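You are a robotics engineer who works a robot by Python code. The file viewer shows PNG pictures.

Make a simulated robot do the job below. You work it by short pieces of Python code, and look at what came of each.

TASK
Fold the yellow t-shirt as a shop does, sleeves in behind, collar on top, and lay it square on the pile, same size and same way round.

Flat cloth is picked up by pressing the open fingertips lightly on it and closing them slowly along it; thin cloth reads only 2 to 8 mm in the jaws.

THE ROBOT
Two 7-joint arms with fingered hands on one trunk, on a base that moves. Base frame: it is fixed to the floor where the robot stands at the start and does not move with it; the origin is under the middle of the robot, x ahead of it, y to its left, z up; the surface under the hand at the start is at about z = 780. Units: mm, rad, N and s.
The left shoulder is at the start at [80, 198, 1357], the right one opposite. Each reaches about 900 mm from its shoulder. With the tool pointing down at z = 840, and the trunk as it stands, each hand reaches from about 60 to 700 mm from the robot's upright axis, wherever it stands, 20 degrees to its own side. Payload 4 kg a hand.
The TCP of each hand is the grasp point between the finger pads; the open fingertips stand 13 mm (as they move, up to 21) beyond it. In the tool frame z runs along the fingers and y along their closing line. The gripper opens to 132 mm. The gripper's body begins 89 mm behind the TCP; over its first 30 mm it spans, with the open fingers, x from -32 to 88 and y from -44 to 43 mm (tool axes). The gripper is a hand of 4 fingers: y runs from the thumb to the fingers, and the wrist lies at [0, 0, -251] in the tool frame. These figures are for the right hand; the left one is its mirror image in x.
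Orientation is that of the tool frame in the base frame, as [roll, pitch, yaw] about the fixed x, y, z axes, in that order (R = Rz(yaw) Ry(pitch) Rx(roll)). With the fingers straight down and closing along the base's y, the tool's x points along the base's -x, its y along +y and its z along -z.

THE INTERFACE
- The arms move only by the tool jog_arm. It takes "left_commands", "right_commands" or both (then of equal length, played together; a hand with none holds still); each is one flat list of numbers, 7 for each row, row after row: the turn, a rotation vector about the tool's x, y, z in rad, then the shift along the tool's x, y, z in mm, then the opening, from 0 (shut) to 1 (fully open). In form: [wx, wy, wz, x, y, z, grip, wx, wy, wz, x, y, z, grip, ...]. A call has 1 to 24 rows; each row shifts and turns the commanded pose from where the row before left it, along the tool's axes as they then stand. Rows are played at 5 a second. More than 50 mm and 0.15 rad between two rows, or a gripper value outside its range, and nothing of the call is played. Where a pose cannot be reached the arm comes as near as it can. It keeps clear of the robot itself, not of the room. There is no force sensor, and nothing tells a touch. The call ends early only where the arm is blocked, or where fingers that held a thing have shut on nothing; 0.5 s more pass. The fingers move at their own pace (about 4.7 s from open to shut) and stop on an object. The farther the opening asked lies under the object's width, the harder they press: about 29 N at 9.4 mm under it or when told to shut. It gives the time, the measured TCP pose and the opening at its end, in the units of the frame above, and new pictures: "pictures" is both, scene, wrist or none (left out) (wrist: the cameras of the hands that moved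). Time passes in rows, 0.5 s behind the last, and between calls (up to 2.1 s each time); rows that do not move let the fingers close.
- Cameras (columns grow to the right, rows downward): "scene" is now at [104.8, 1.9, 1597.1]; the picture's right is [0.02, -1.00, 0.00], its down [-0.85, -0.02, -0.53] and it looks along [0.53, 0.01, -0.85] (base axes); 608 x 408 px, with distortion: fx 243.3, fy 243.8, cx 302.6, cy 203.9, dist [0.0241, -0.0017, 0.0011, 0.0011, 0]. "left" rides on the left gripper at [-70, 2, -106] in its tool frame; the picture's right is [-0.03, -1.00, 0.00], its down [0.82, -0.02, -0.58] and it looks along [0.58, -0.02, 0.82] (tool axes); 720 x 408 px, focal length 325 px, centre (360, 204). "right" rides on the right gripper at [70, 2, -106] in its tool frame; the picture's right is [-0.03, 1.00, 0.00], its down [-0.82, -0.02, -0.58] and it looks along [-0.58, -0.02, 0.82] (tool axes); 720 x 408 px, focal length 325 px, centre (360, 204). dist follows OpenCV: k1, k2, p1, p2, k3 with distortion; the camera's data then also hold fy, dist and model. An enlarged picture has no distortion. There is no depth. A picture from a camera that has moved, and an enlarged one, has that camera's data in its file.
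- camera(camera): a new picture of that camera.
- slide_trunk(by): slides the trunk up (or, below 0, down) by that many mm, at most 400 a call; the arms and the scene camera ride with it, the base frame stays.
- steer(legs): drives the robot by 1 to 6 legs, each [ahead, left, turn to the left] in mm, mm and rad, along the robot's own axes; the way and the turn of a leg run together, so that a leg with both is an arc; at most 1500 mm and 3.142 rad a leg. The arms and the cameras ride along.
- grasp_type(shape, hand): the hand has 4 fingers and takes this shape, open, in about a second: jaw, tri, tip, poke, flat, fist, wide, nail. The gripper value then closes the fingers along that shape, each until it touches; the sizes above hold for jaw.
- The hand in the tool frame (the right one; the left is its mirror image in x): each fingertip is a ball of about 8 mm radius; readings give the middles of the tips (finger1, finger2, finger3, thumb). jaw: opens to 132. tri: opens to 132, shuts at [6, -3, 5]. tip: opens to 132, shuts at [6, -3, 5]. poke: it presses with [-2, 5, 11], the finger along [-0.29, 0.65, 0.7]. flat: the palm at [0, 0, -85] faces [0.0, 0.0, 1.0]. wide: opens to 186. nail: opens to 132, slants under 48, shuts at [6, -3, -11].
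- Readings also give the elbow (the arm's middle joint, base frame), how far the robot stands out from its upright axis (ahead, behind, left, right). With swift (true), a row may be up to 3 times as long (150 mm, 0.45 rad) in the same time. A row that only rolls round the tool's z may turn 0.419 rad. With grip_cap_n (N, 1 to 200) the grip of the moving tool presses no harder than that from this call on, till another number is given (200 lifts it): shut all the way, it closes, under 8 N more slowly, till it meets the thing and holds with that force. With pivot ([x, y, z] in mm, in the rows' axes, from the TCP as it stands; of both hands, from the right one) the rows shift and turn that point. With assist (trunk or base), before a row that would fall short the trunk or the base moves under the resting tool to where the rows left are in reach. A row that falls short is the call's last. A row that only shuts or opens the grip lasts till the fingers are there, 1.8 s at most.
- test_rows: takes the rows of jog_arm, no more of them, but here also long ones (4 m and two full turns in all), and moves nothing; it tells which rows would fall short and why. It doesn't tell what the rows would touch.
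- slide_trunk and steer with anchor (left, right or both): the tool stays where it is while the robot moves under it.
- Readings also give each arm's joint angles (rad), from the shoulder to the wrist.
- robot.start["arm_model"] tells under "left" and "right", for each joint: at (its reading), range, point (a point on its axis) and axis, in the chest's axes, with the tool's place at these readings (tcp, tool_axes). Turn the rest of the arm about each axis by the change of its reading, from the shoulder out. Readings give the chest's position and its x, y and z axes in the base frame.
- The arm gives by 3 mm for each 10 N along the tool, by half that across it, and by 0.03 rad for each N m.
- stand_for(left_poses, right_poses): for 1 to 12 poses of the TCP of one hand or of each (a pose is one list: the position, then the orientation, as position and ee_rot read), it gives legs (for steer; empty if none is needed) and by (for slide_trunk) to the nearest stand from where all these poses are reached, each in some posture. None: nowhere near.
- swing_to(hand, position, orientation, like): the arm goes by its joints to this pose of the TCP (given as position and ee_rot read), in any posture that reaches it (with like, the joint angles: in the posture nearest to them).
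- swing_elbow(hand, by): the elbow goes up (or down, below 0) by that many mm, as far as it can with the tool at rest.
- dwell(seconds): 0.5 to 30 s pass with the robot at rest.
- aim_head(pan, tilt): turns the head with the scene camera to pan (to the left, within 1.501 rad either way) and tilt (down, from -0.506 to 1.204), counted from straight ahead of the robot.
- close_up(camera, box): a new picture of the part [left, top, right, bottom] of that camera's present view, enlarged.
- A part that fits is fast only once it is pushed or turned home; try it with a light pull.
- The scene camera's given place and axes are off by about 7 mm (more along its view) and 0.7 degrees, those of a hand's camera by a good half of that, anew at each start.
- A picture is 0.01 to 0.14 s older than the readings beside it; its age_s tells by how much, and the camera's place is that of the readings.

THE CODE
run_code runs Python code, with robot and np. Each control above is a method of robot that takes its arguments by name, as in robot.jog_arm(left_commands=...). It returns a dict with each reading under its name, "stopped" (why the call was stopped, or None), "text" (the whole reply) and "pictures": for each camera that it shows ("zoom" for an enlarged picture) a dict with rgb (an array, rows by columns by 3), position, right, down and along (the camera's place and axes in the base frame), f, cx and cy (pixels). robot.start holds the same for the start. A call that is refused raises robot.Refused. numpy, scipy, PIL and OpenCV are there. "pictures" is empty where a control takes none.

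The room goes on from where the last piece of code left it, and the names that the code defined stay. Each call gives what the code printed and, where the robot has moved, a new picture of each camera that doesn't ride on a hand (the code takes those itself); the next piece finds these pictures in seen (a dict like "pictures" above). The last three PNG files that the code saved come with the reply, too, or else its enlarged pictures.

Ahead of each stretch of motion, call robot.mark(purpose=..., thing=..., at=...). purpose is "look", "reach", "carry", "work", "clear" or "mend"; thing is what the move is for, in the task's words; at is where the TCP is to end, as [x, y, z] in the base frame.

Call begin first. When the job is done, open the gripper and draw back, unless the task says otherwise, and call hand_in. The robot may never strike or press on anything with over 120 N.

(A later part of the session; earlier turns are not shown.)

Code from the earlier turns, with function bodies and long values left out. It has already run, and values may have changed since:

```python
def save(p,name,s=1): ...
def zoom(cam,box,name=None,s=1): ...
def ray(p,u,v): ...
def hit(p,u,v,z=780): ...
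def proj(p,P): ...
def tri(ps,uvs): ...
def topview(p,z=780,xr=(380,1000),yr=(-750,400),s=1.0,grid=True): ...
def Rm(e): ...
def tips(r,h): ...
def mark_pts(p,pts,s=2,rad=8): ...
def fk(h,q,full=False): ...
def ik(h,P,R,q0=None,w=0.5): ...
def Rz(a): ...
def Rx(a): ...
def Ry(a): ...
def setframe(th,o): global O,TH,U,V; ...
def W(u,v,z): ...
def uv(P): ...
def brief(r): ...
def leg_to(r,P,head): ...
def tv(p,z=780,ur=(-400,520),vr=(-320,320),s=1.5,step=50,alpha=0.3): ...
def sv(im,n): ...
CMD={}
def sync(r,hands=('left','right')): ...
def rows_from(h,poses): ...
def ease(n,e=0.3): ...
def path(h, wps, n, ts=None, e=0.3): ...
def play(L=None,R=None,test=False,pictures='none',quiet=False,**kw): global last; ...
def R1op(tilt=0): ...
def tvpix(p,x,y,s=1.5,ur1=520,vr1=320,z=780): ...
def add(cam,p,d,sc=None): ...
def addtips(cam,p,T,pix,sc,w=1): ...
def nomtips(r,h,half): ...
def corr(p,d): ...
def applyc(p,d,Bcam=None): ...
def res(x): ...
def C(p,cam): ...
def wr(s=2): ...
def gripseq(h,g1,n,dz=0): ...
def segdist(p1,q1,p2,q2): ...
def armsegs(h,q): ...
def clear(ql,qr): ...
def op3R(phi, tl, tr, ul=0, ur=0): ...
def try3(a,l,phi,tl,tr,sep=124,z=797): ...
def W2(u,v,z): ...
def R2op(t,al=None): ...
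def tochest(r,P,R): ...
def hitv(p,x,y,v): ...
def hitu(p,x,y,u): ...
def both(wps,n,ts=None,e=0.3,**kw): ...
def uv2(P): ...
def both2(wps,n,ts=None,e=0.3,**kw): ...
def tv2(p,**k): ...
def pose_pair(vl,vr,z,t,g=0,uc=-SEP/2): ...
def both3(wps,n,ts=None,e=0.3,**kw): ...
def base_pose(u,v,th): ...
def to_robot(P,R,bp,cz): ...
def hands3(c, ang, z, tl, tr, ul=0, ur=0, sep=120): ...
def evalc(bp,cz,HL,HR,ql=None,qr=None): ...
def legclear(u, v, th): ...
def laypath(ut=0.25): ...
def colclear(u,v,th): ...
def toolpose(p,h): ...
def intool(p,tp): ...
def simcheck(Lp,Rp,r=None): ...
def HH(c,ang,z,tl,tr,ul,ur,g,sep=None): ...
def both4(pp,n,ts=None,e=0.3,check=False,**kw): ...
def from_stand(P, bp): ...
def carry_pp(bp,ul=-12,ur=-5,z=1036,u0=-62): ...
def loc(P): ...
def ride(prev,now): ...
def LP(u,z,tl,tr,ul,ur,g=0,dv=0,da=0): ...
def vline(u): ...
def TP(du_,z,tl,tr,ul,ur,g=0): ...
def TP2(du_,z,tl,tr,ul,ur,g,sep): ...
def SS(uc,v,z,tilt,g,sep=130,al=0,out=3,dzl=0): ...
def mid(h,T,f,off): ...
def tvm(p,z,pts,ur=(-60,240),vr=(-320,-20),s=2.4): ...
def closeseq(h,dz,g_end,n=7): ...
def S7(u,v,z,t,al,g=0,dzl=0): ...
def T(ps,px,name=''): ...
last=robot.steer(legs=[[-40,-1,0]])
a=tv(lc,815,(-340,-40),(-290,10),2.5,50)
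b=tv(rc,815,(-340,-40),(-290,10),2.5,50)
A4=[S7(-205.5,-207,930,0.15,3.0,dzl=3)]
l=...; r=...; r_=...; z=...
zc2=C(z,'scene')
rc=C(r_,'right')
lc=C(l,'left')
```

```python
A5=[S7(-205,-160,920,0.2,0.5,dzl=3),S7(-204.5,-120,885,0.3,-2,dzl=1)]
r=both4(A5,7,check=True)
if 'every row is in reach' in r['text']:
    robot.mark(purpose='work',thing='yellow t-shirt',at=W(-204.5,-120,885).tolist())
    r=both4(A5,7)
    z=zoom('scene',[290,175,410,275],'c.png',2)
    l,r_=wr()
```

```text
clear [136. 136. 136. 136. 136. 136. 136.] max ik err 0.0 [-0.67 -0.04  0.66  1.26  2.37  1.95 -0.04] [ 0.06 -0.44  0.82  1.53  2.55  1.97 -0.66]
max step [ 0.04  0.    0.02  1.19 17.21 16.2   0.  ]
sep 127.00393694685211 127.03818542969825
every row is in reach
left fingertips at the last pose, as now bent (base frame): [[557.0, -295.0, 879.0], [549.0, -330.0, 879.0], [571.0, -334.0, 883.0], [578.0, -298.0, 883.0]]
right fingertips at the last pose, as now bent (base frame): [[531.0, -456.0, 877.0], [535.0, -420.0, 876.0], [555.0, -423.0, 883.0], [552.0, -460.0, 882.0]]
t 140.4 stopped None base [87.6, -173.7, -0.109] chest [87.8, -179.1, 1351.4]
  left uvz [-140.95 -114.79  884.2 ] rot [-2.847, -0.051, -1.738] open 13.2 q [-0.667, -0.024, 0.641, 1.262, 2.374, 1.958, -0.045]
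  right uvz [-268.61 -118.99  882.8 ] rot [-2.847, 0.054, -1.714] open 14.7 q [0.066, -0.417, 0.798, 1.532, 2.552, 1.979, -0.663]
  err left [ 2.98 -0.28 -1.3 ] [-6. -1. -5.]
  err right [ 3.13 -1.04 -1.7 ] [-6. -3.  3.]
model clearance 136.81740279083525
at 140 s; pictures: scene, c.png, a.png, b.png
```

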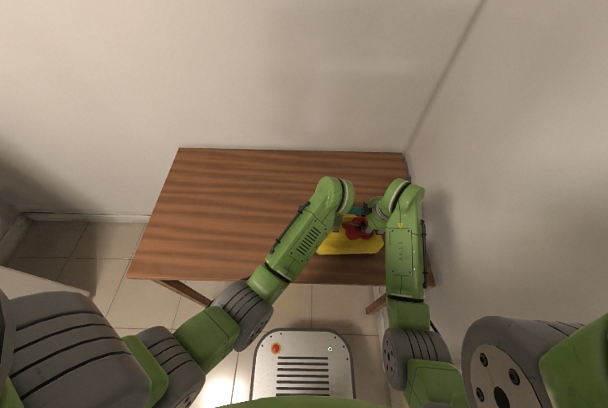

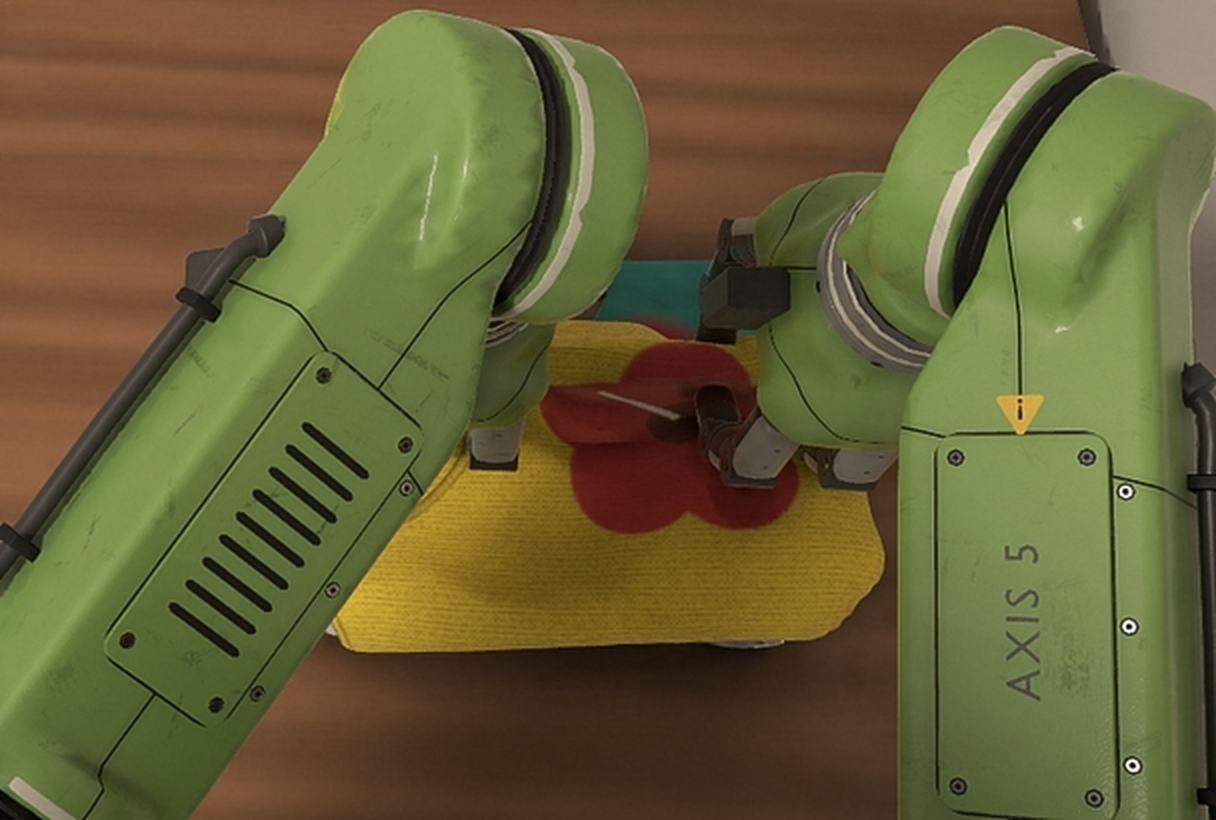

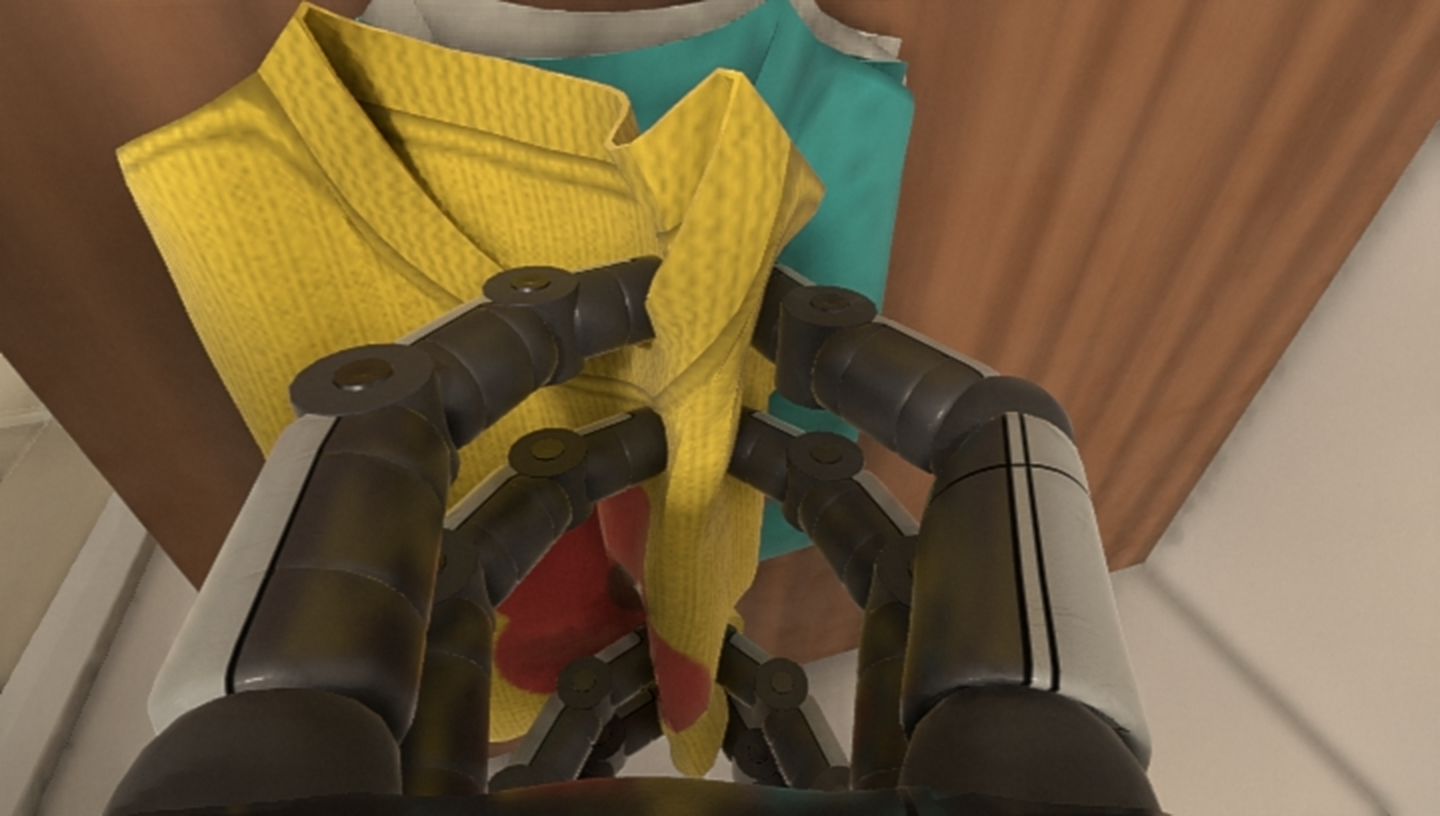

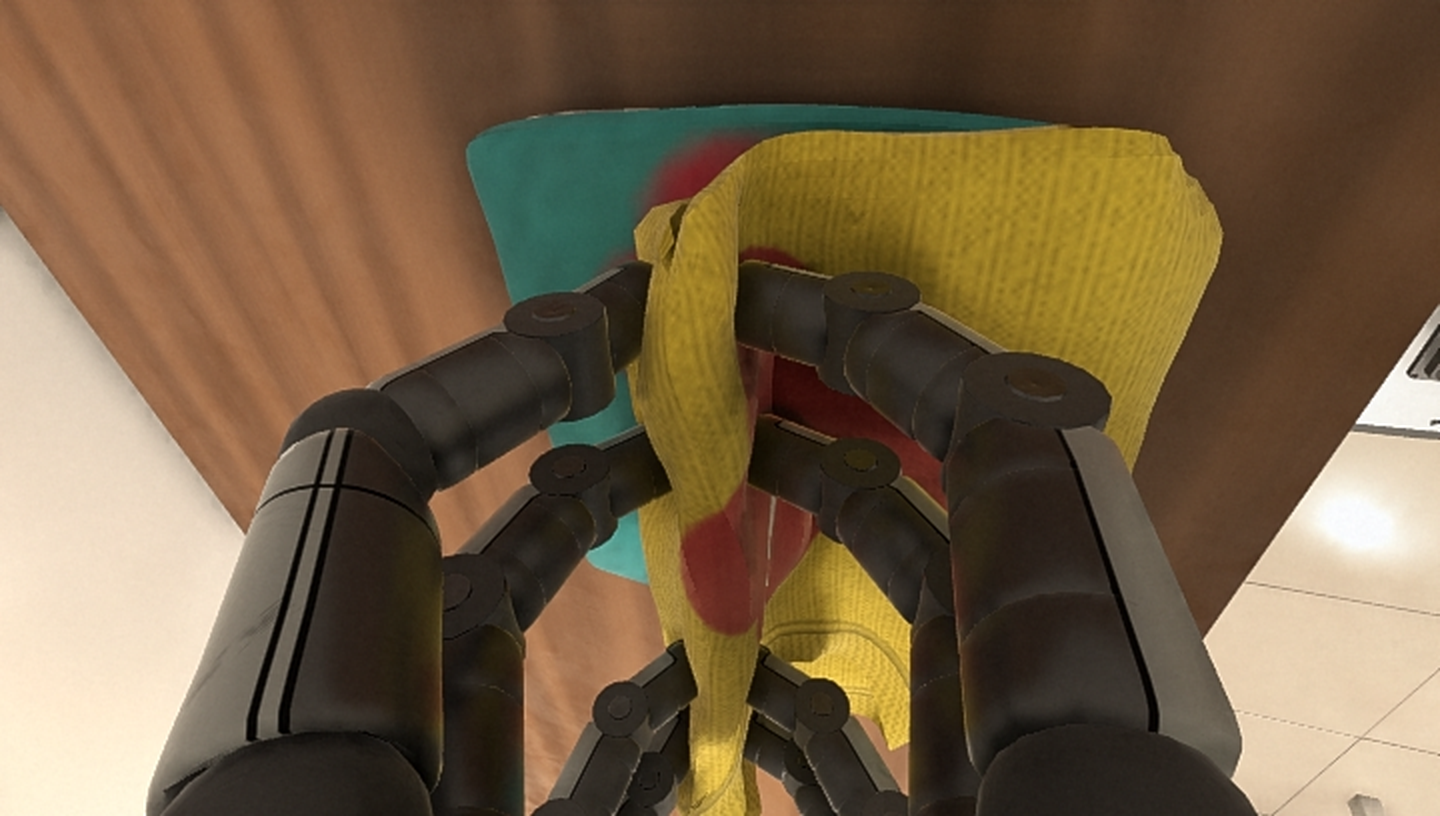

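```python
zc2=C(z,'scene'); rc=C(r_,'right'); lc=C(l,'left')
T([zc2,lc],[(343,648),(118,152)],'shoulder corner')
T([zc2,rc],[(884,560),(1168,137)],'fold corner a')
T([zc2,rc],[(825,635),(1222,235)],'fold corner b')
T([zc2,lc],[(688,510),(497,614)],'petal notch?')
for px in [(360,652),(550,648),(700,644),(815,638)]:
    print([uv(hit(zc2,px[0]/2,px[1]/2,zz)).round() for zz in (820,835,850)])
print('right cam near edge',[[uv(hit(rc,px[0]/2,px[1]/2,zz)).round() for zz in (835,850)] for px in [(1222,240),(1180,345),(1135,465)]])
print('left cam near edge',[[uv(hit(lc,px[0]/2,px[1]/2,zz)).round() for zz in (835,850)] for px in [(118,152),(190,320),(262,452)]])
a=tv(lc,845,(-340,-40),(-290,10),2,50); b=tv(rc,845,(-340,-40),(-290,10),2,50); c=tv(zc2,845,(-340,-40),(-290,10),2,50)
sv(np.hstack([a,c,b]),'a.png')
```

```text
shoulder corner [-103.79 -214.98  826.22] [(np.float64(-1.6), np.float64(0.4)), (np.float64(2.5), np.float64(3.2))]
fold corner a [-313.03 -188.3   863.01] [(np.float64(1.8), np.float64(1.3)), (np.float64(-5.2), np.float64(4.0))]
fold corner b [-291.3  -210.37  842.45] [(np.float64(-0.1), np.float64(-0.1)), (np.float64(0.3), np.float64(-0.2))]
petal notch? [-237.67 -169.    858.77] [(np.float64(-1.7), np.float64(3.0)), (np.float64(4.0), np.float64(2.0))]
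[array([-112., -214.,  820.]), array([-111., -219.,  835.]), array([-110., -225.,  850.])]
[array([-188., -210.,  820.]), array([-185., -216.,  835.]), array([-183., -221.,  850.])]
[array([-248., -207.,  820.]), array([-244., -213.,  835.]), array([-241., -218.,  850.])]
[array([-294., -203.,  820.]), array([-290., -209.,  835.]), array([-285., -215.,  850.])]
right cam near edge [[array([-287., -214.,  835.]), array([-293., -208.,  850.])], [array([-262., -214.,  835.]), array([-271., -208.,  850.])], [array([-226., -216.,  835.]), array([-238., -210.,  850.])]]
left cam near edge [[array([-100., -211.,  835.]), array([ -96., -204.,  850.])], [array([-136., -215.,  835.]), array([-129., -208.,  850.])], [array([-176., -217.,  835.]), array([-165., -209.,  850.])]]
at 140 s; pictures: a.png
```

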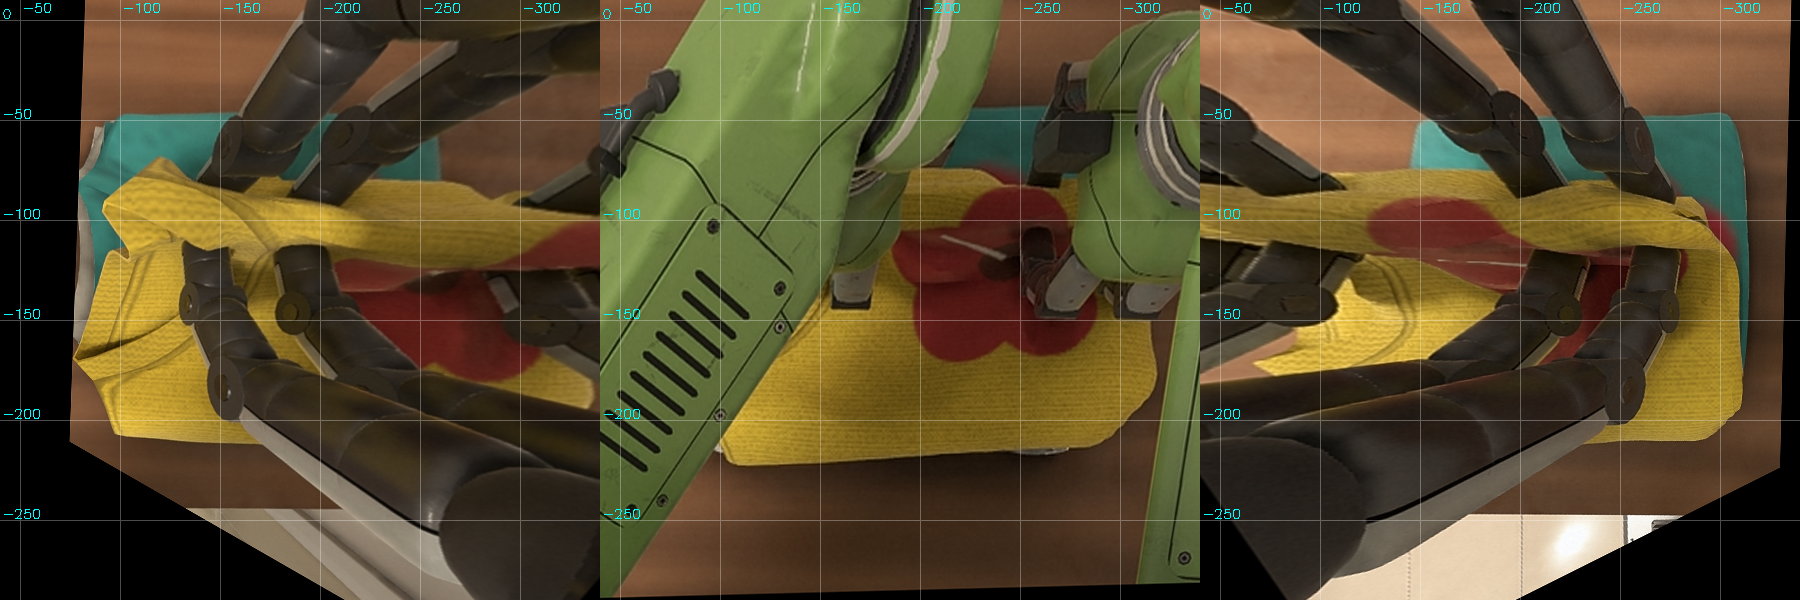

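```python
for h in CMD: CMD[h][0]=CMD[h][0]+np.array([3,-0.4,-1.3])
A6=[S7(-204.5,-96,869,0.42,-2),S7(-204.5,-83,852,0.5,-2)]
r=both4(A6,5,check=True)
if 'every row is in reach' in r['text']:
    robot.mark(purpose='work',thing='yellow t-shirt',at=W(-204.5,-83,852).tolist())
    r=both4(A6,5)
    z=zoom('scene',[290,175,410,275],'c.png',2)
    l,r_=wr()
```

```text
clear [136. 136. 136. 136. 136.] max ik err 0.0 [-0.68 -0.02  0.5   1.27  2.42  1.57  0.17] [ 0.06 -0.4   0.63  1.56  2.75  1.54 -0.48]
max step [ 0.05  0.    0.    0.86  7.16 11.44  0.  ]
sep 126.99999999999994 127.00183417693428
every row is in reach
left fingertips at the last pose, as now bent (base frame): [[592.0, -299.0, 845.0], [584.0, -334.0, 845.0], [604.0, -338.0, 854.0], [612.0, -302.0, 854.0]]
right fingertips at the last pose, as now bent (base frame): [[566.0, -460.0, 844.0], [569.0, -424.0, 844.0], [589.0, -427.0, 854.0], [586.0, -463.0, 853.0]]
t 141.8 stopped None base [87.6, -173.7, -0.109] chest [87.5, -179.0, 1351.5]
  left uvz [-140.96  -81.14  851.7 ] rot [-2.649, -0.047, -1.749] open 13.4 q [-0.681, -0.016, 0.501, 1.274, 2.424, 1.585, 0.162]
  right uvz [-268.05  -84.8   851.8 ] rot [-2.648, 0.049, -1.703] open 14.9 q [0.061, -0.391, 0.625, 1.56, 2.751, 1.548, -0.483]
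  err left [-0.34  0.12 -0.3 ] [-8. -1. -4.]
  err right [ 0.4  -0.14 -0.2 ] [-7. -2.  2.]
model clearance 136.51161888721074
at 142 s; pictures: scene, c.png, a.png, b.png
```

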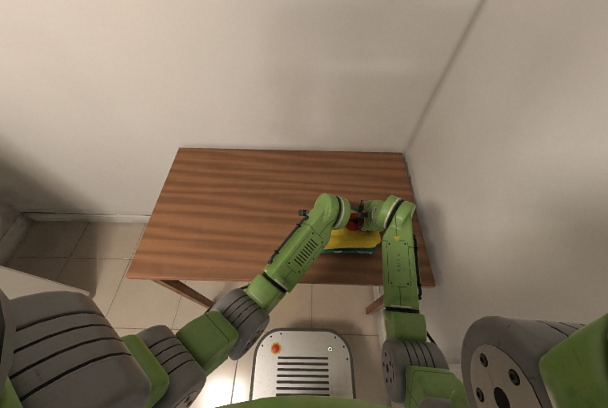

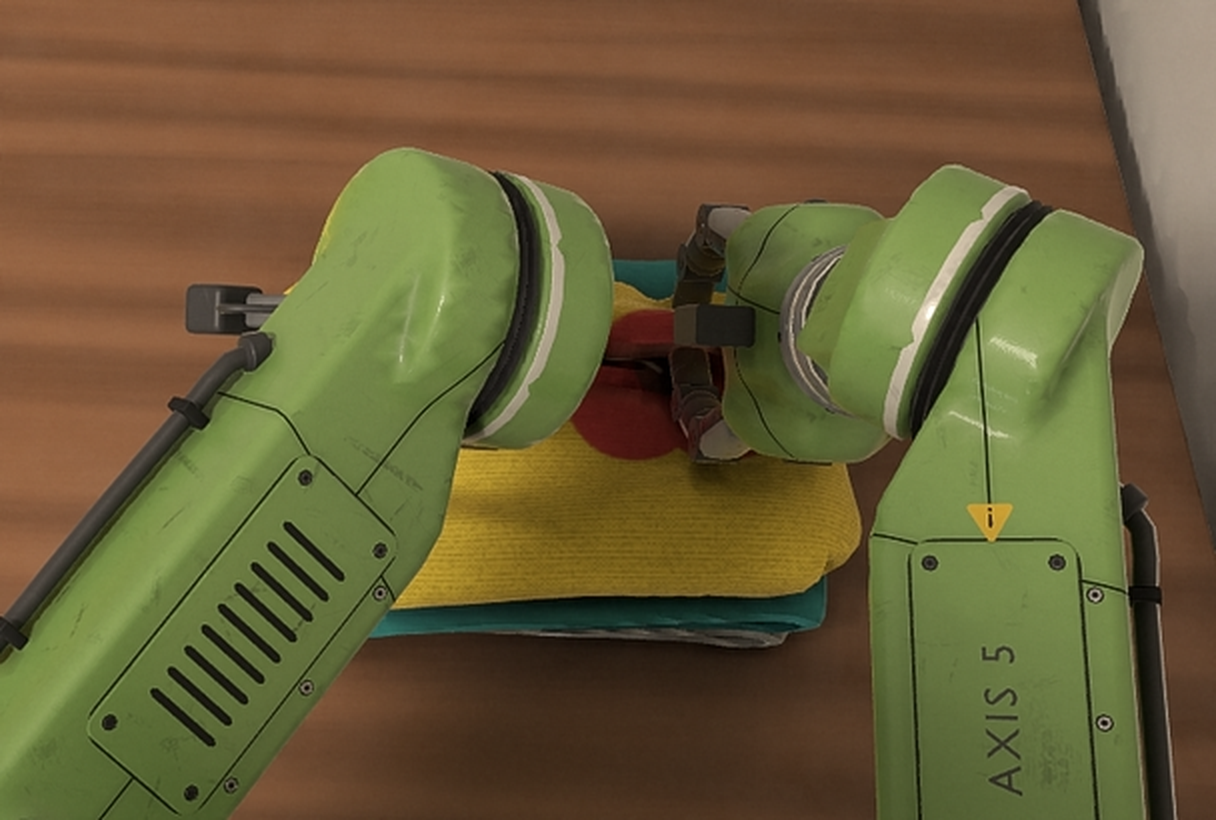

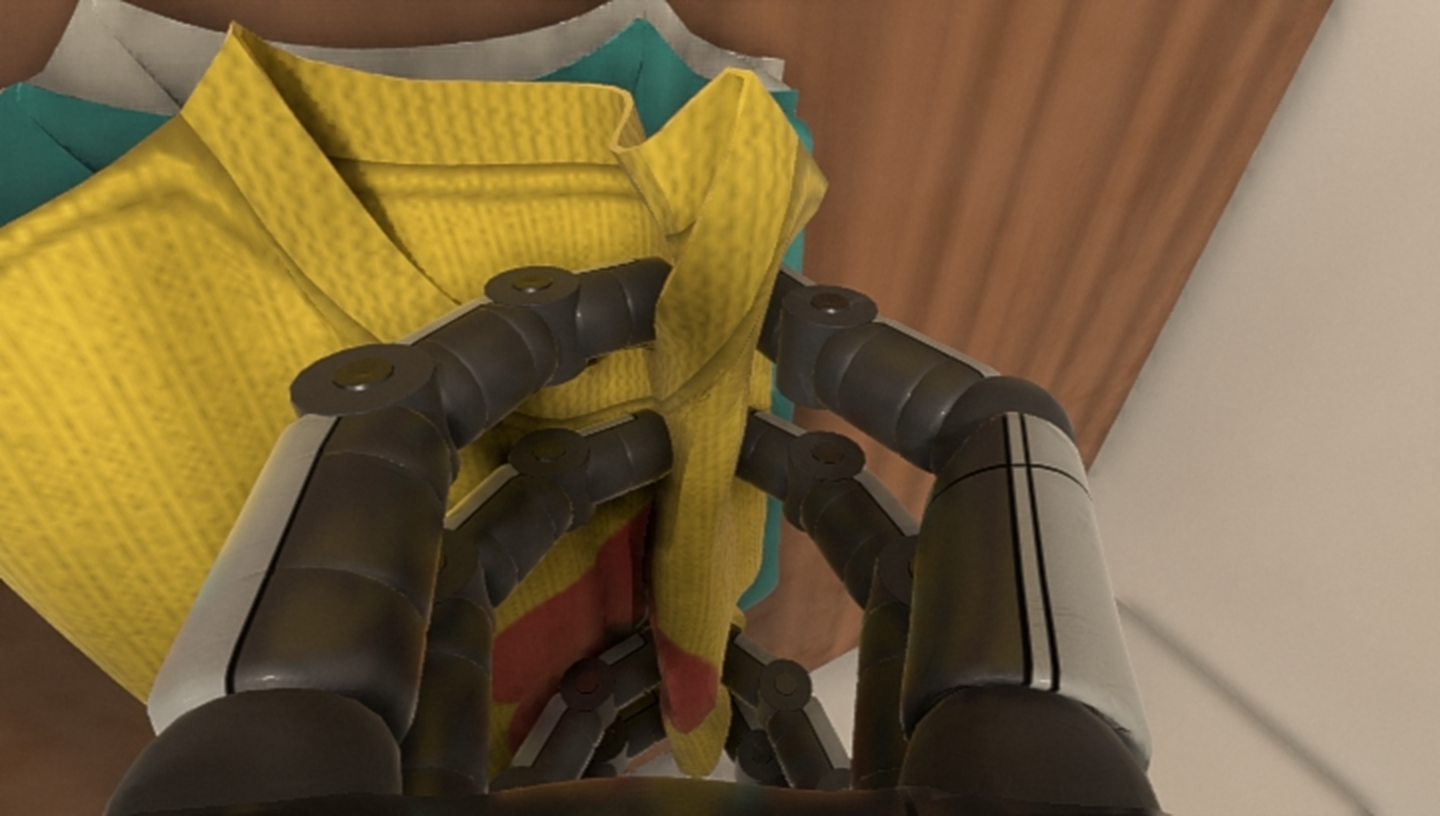

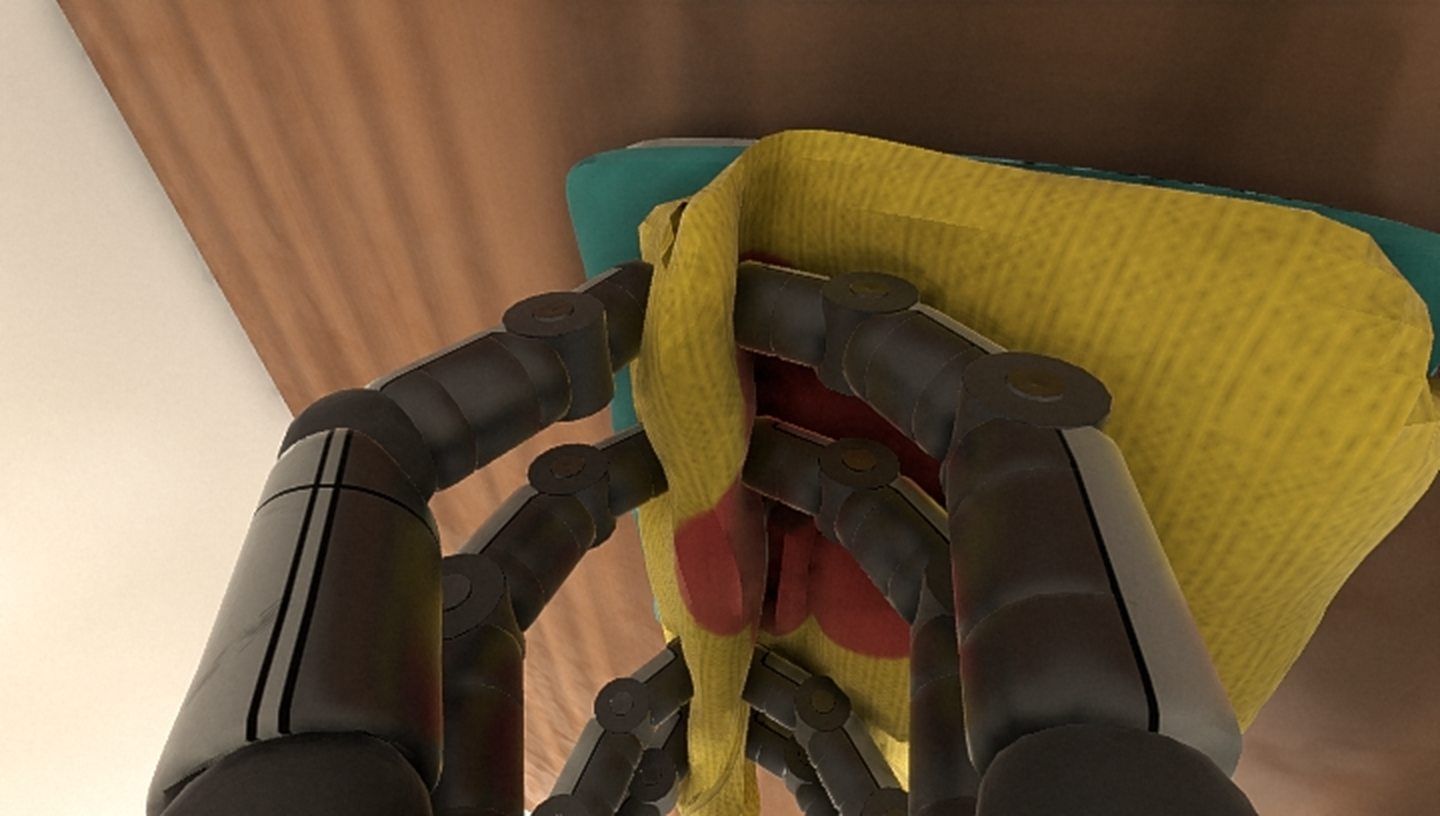

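```python
zc2=C(z,'scene'); rc=C(r_,'right'); lc=C(l,'left')
for px in [(400,609),(550,600),(700,596),(800,596),(620,283),(660,299),(720,293),(287,292)]:
    print(px,[uv(hit(zc2,px[0]/2,px[1]/2,zz)).round() for zz in (820,835,850)])
print('near collar tip',[uv(hit(lc,235/2,22/2,zz)).round() for zz in (825,835,845)])
z2=zoom('scene',[340,200,370,225],'c.png',2)
zl=zoom('left',[320,170,440,340],'a.png',2); zr=zoom('right',[280,80,400,330],'b.png',2)
```

```text
(400, 609) [array([-129., -196.,  820.]), array([-127., -201.,  835.]), array([-126., -207.,  850.])]
(550, 600) [array([-189., -190.,  820.]), array([-187., -196.,  835.]), array([-184., -202.,  850.])]
(700, 596) [array([-250., -187.,  820.]), array([-246., -193.,  835.]), array([-243., -199.,  850.])]
(800, 596) [array([-290., -186.,  820.]), array([-286., -192.,  835.]), array([-282., -198.,  850.])]
(620, 283) [array([-229.,  -41.,  820.]), array([-226.,  -50.,  835.]), array([-223.,  -59.,  850.])]
(660, 299) [array([-246.,  -49.,  820.]), array([-243.,  -57.,  835.]), array([-239.,  -66.,  850.])]
(720, 293) [array([-273.,  -45.,  820.]), array([-269.,  -54.,  835.]), array([-265.,  -62.,  850.])]
(287, 292) [array([-82., -49., 820.]), array([-81., -58., 835.]), array([-81., -67., 850.])]
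near collar tip [array([ -76., -136.,  825.]), array([ -75., -135.,  835.]), array([ -73., -134.,  845.])]
at 142 s; pictures: c.png, a.png, b.png
```

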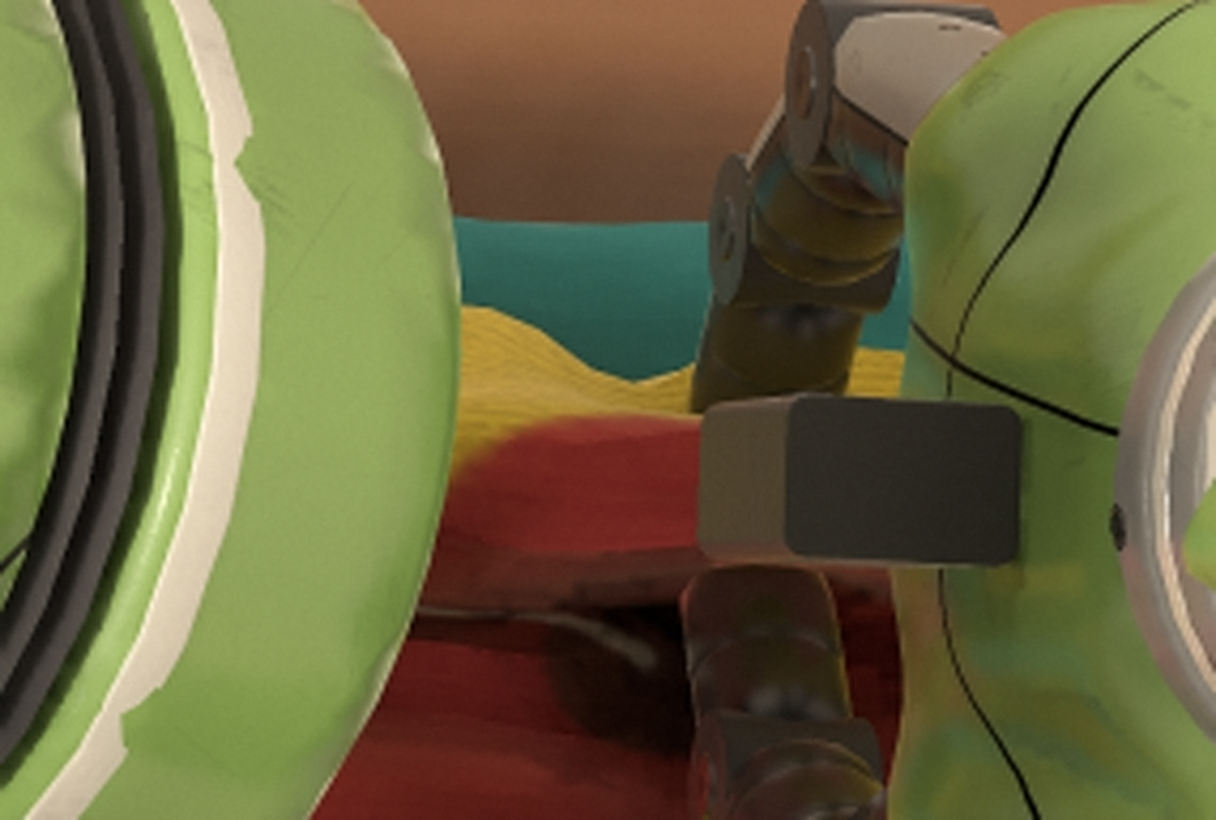

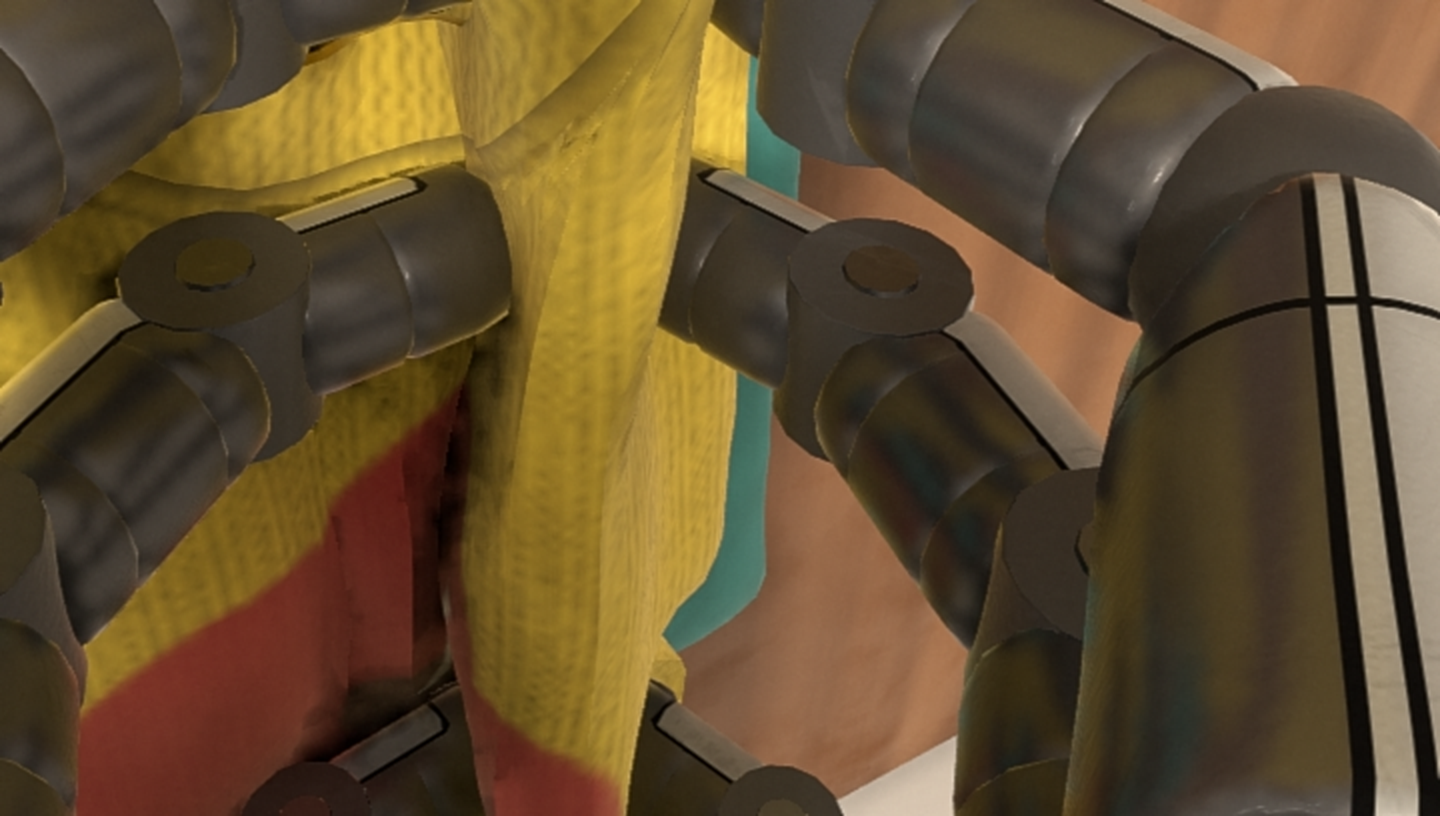

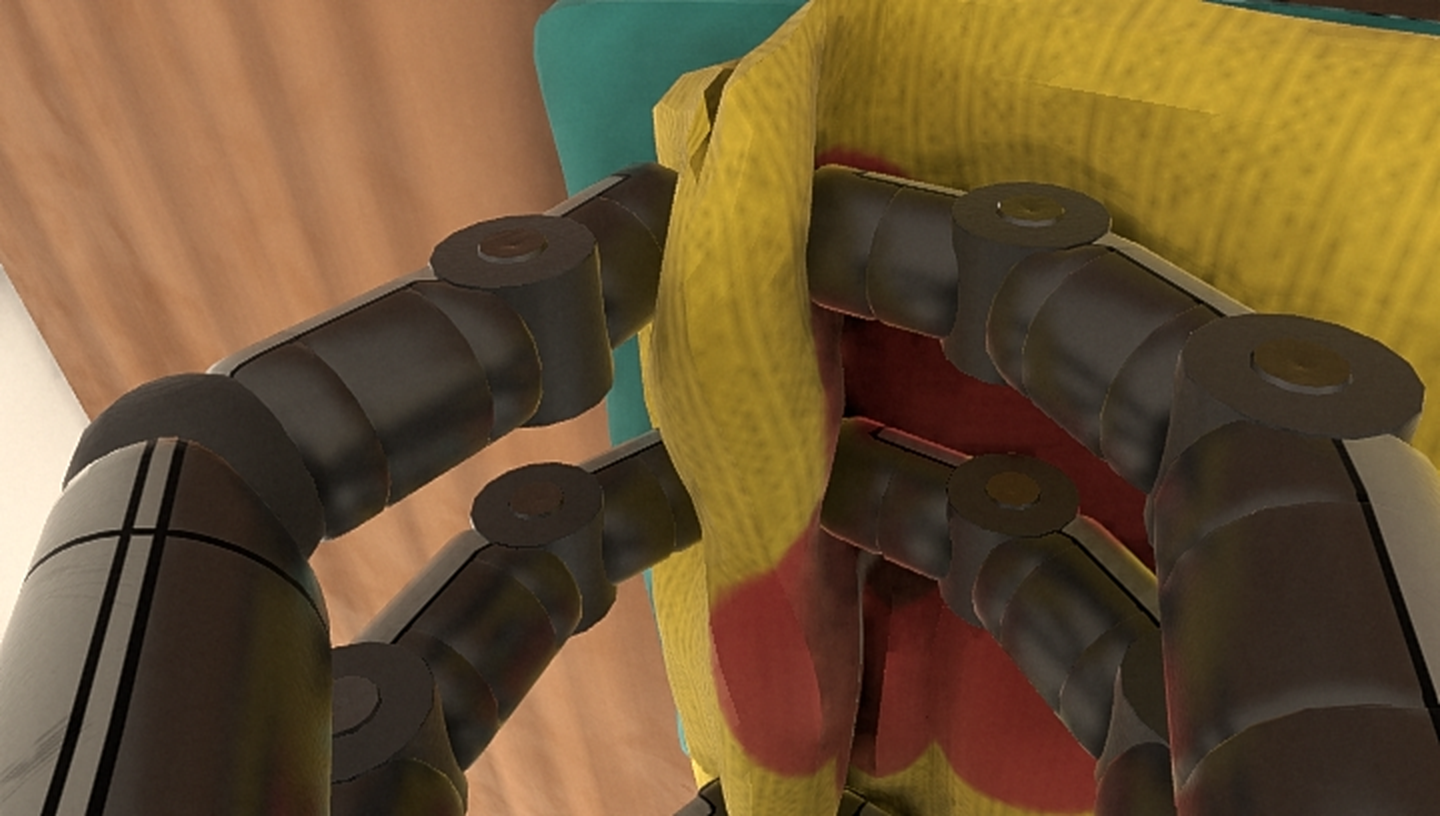

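```python
a=tv(lc,836,(-340,-40),(-240,10),3,25); c=tv(zc2,838,(-340,-40),(-240,10),3,25)
sv(np.hstack([a,c]),'a.png')
b=tv(rc,838,(-340,-40),(-240,10),3,25)
sv(b,'b.png')
print([uv(x) for x in tips(last,'left')],[uv(x) for x in tips(last,'right')])
print('teal far collar tip',uv(hit(lc,640/2,18/2,808)),'grey tips',uv(hit(lc,640/2,-10/2,797)),uv(hit(lc,100/2,-8/2,797)),'teal near tip',uv(hit(lc,25/2,82/2,808)))
```

```text
[array([-123.06,  -85.7 ,  845.16]), array([-159.  ,  -88.67,  847.14]), array([-159.71,  -68.27,  854.34]), array([-123.89,  -65.78,  853.47])] [array([-286.27,  -91.12,  844.99]), array([-250.24,  -92.05,  845.37]), array([-250.31,  -71.71,  854.86]), array([-286.82,  -70.68,  854.05])]
teal far collar tip [-82.36 -67.35 808.  ] grey tips [-78.92 -62.39 797.  ] [ -74.32 -154.08  797.  ] teal near tip [ -83.86 -166.25  808.  ]
at 142 s; pictures: a.png, b.png
```

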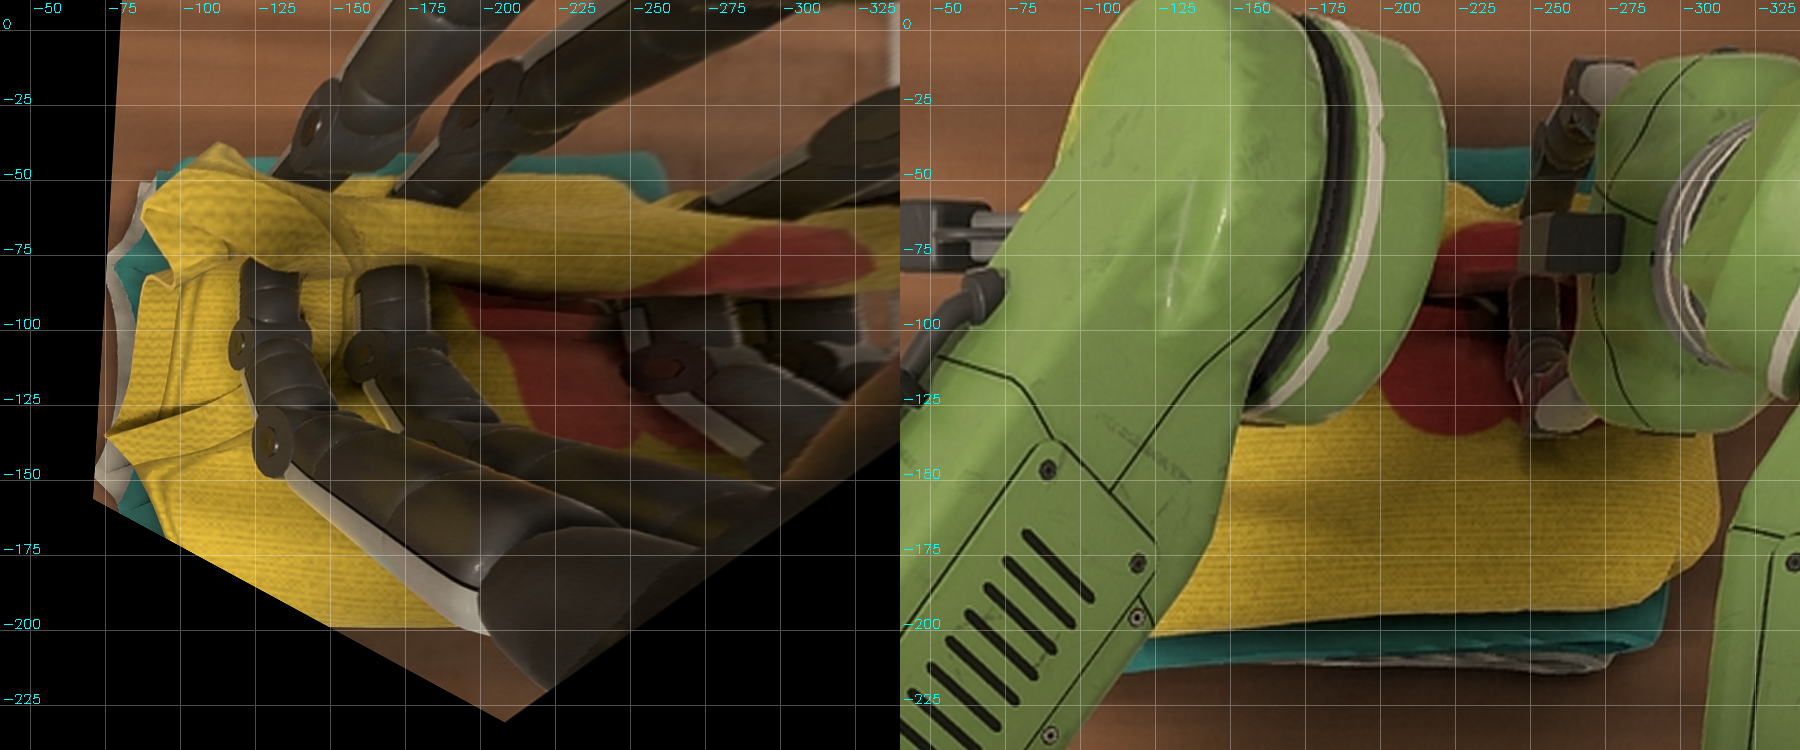

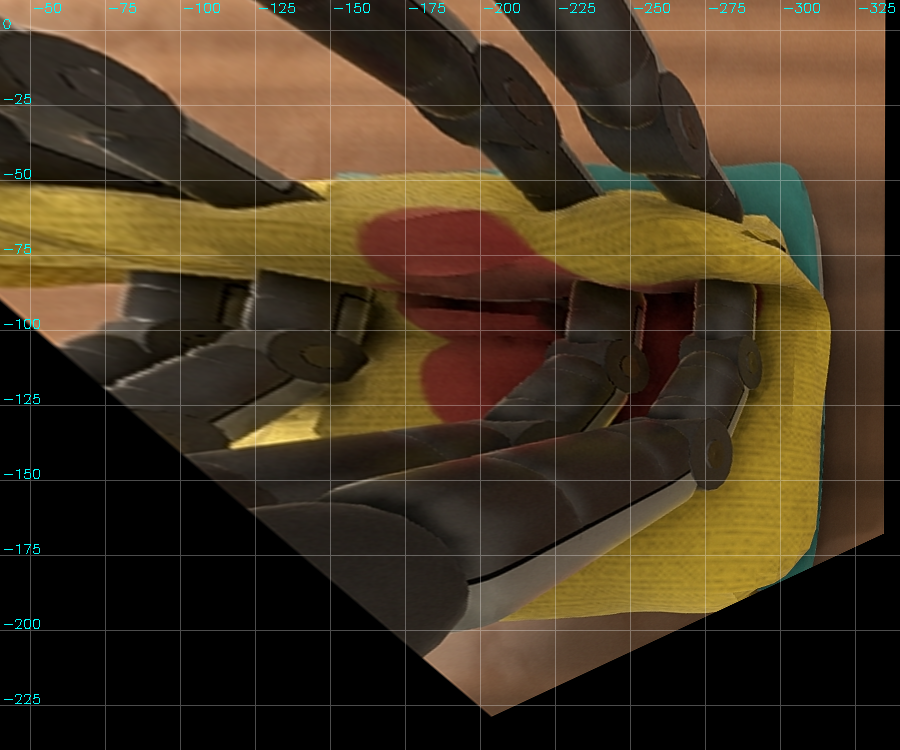

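```python
A7=[S7(-205,-97,851,0.48,-1.5,dzl=-1),S7(-205.5,-102,844,0.3,-1.3,dzl=-2),S7(-205.5,-107,837,0.02,-1.2,dzl=-3)]
r=both4(A7,8,ts=[0,0.35,0.65,1],check=True)
if 'every row is in reach' in r['text']:
    robot.mark(purpose='carry',thing='yellow t-shirt',at=W(-205.5,-107,837).tolist())
    r=both4(A7,8,ts=[0,0.35,0.65,1])
    z=zoom('scene',[290,175,410,275],'c.png',2)
    l,r_=wr()
    print([uv(x) for x in tips(last,'left')],[uv(x) for x in tips(last,'right')])
```

```text
clear [136. 136. 136. 136. 136. 136. 136. 136.] max ik err 0.0 [-0.57  0.26  0.49  0.93  2.51  2.   -0.12] [ 0.06 -0.15  0.75  1.15  2.44  2.16 -0.77]
max step [0.13 0.   0.01 0.5  5.66 3.28 0.  ]
sep 126.99717222767079 127.03542812932142
every row is in reach
left fingertips at the last pose, as now bent (base frame): [[566.0, -297.0, 832.0], [559.0, -332.0, 834.0], [580.0, -335.0, 831.0], [586.0, -300.0, 830.0]]
right fingertips at the last pose, as now bent (base frame): [[542.0, -458.0, 835.0], [544.0, -422.0, 836.0], [567.0, -425.0, 835.0], [563.0, -461.0, 833.0]]
t 144.0 stopped None base [87.8, -173.7, -0.109] chest [88.3, -178.2, 1351.6]
  left uvz [-142.72 -100.47  844.2 ] rot [-3.105, -0.065, -1.714] open 13.7 q [-0.572, 0.244, 0.51, 0.953, 2.51, 2.009, -0.12]
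  right uvz [-269.19 -104.81  843.2 ] rot [-3.108, 0.056, -1.716] open 15.1 q [0.065, -0.15, 0.752, 1.175, 2.44, 2.169, -0.777]
  err left [ 5.08 -1.34  8.7 ] [17. 13. -1.]
  err right [ 3.47 -0.63  4.7 ] [14. -4.  3.]
model clearance 137.52352432506743
[array([-124.38, -108.97,  839.88]), array([-161.17, -111.25,  842.23]), array([-160.38,  -88.69,  841.57]), array([-124.77,  -86.65,  839.59])] [array([-286.86, -114.52,  838.98]), array([-250.56, -116.17,  840.73]), array([-251.63,  -92.49,  841.19]), array([-287.95,  -92.47,  840.29])]
at 145 s; pictures: scene, c.png, a.png, b.png
```

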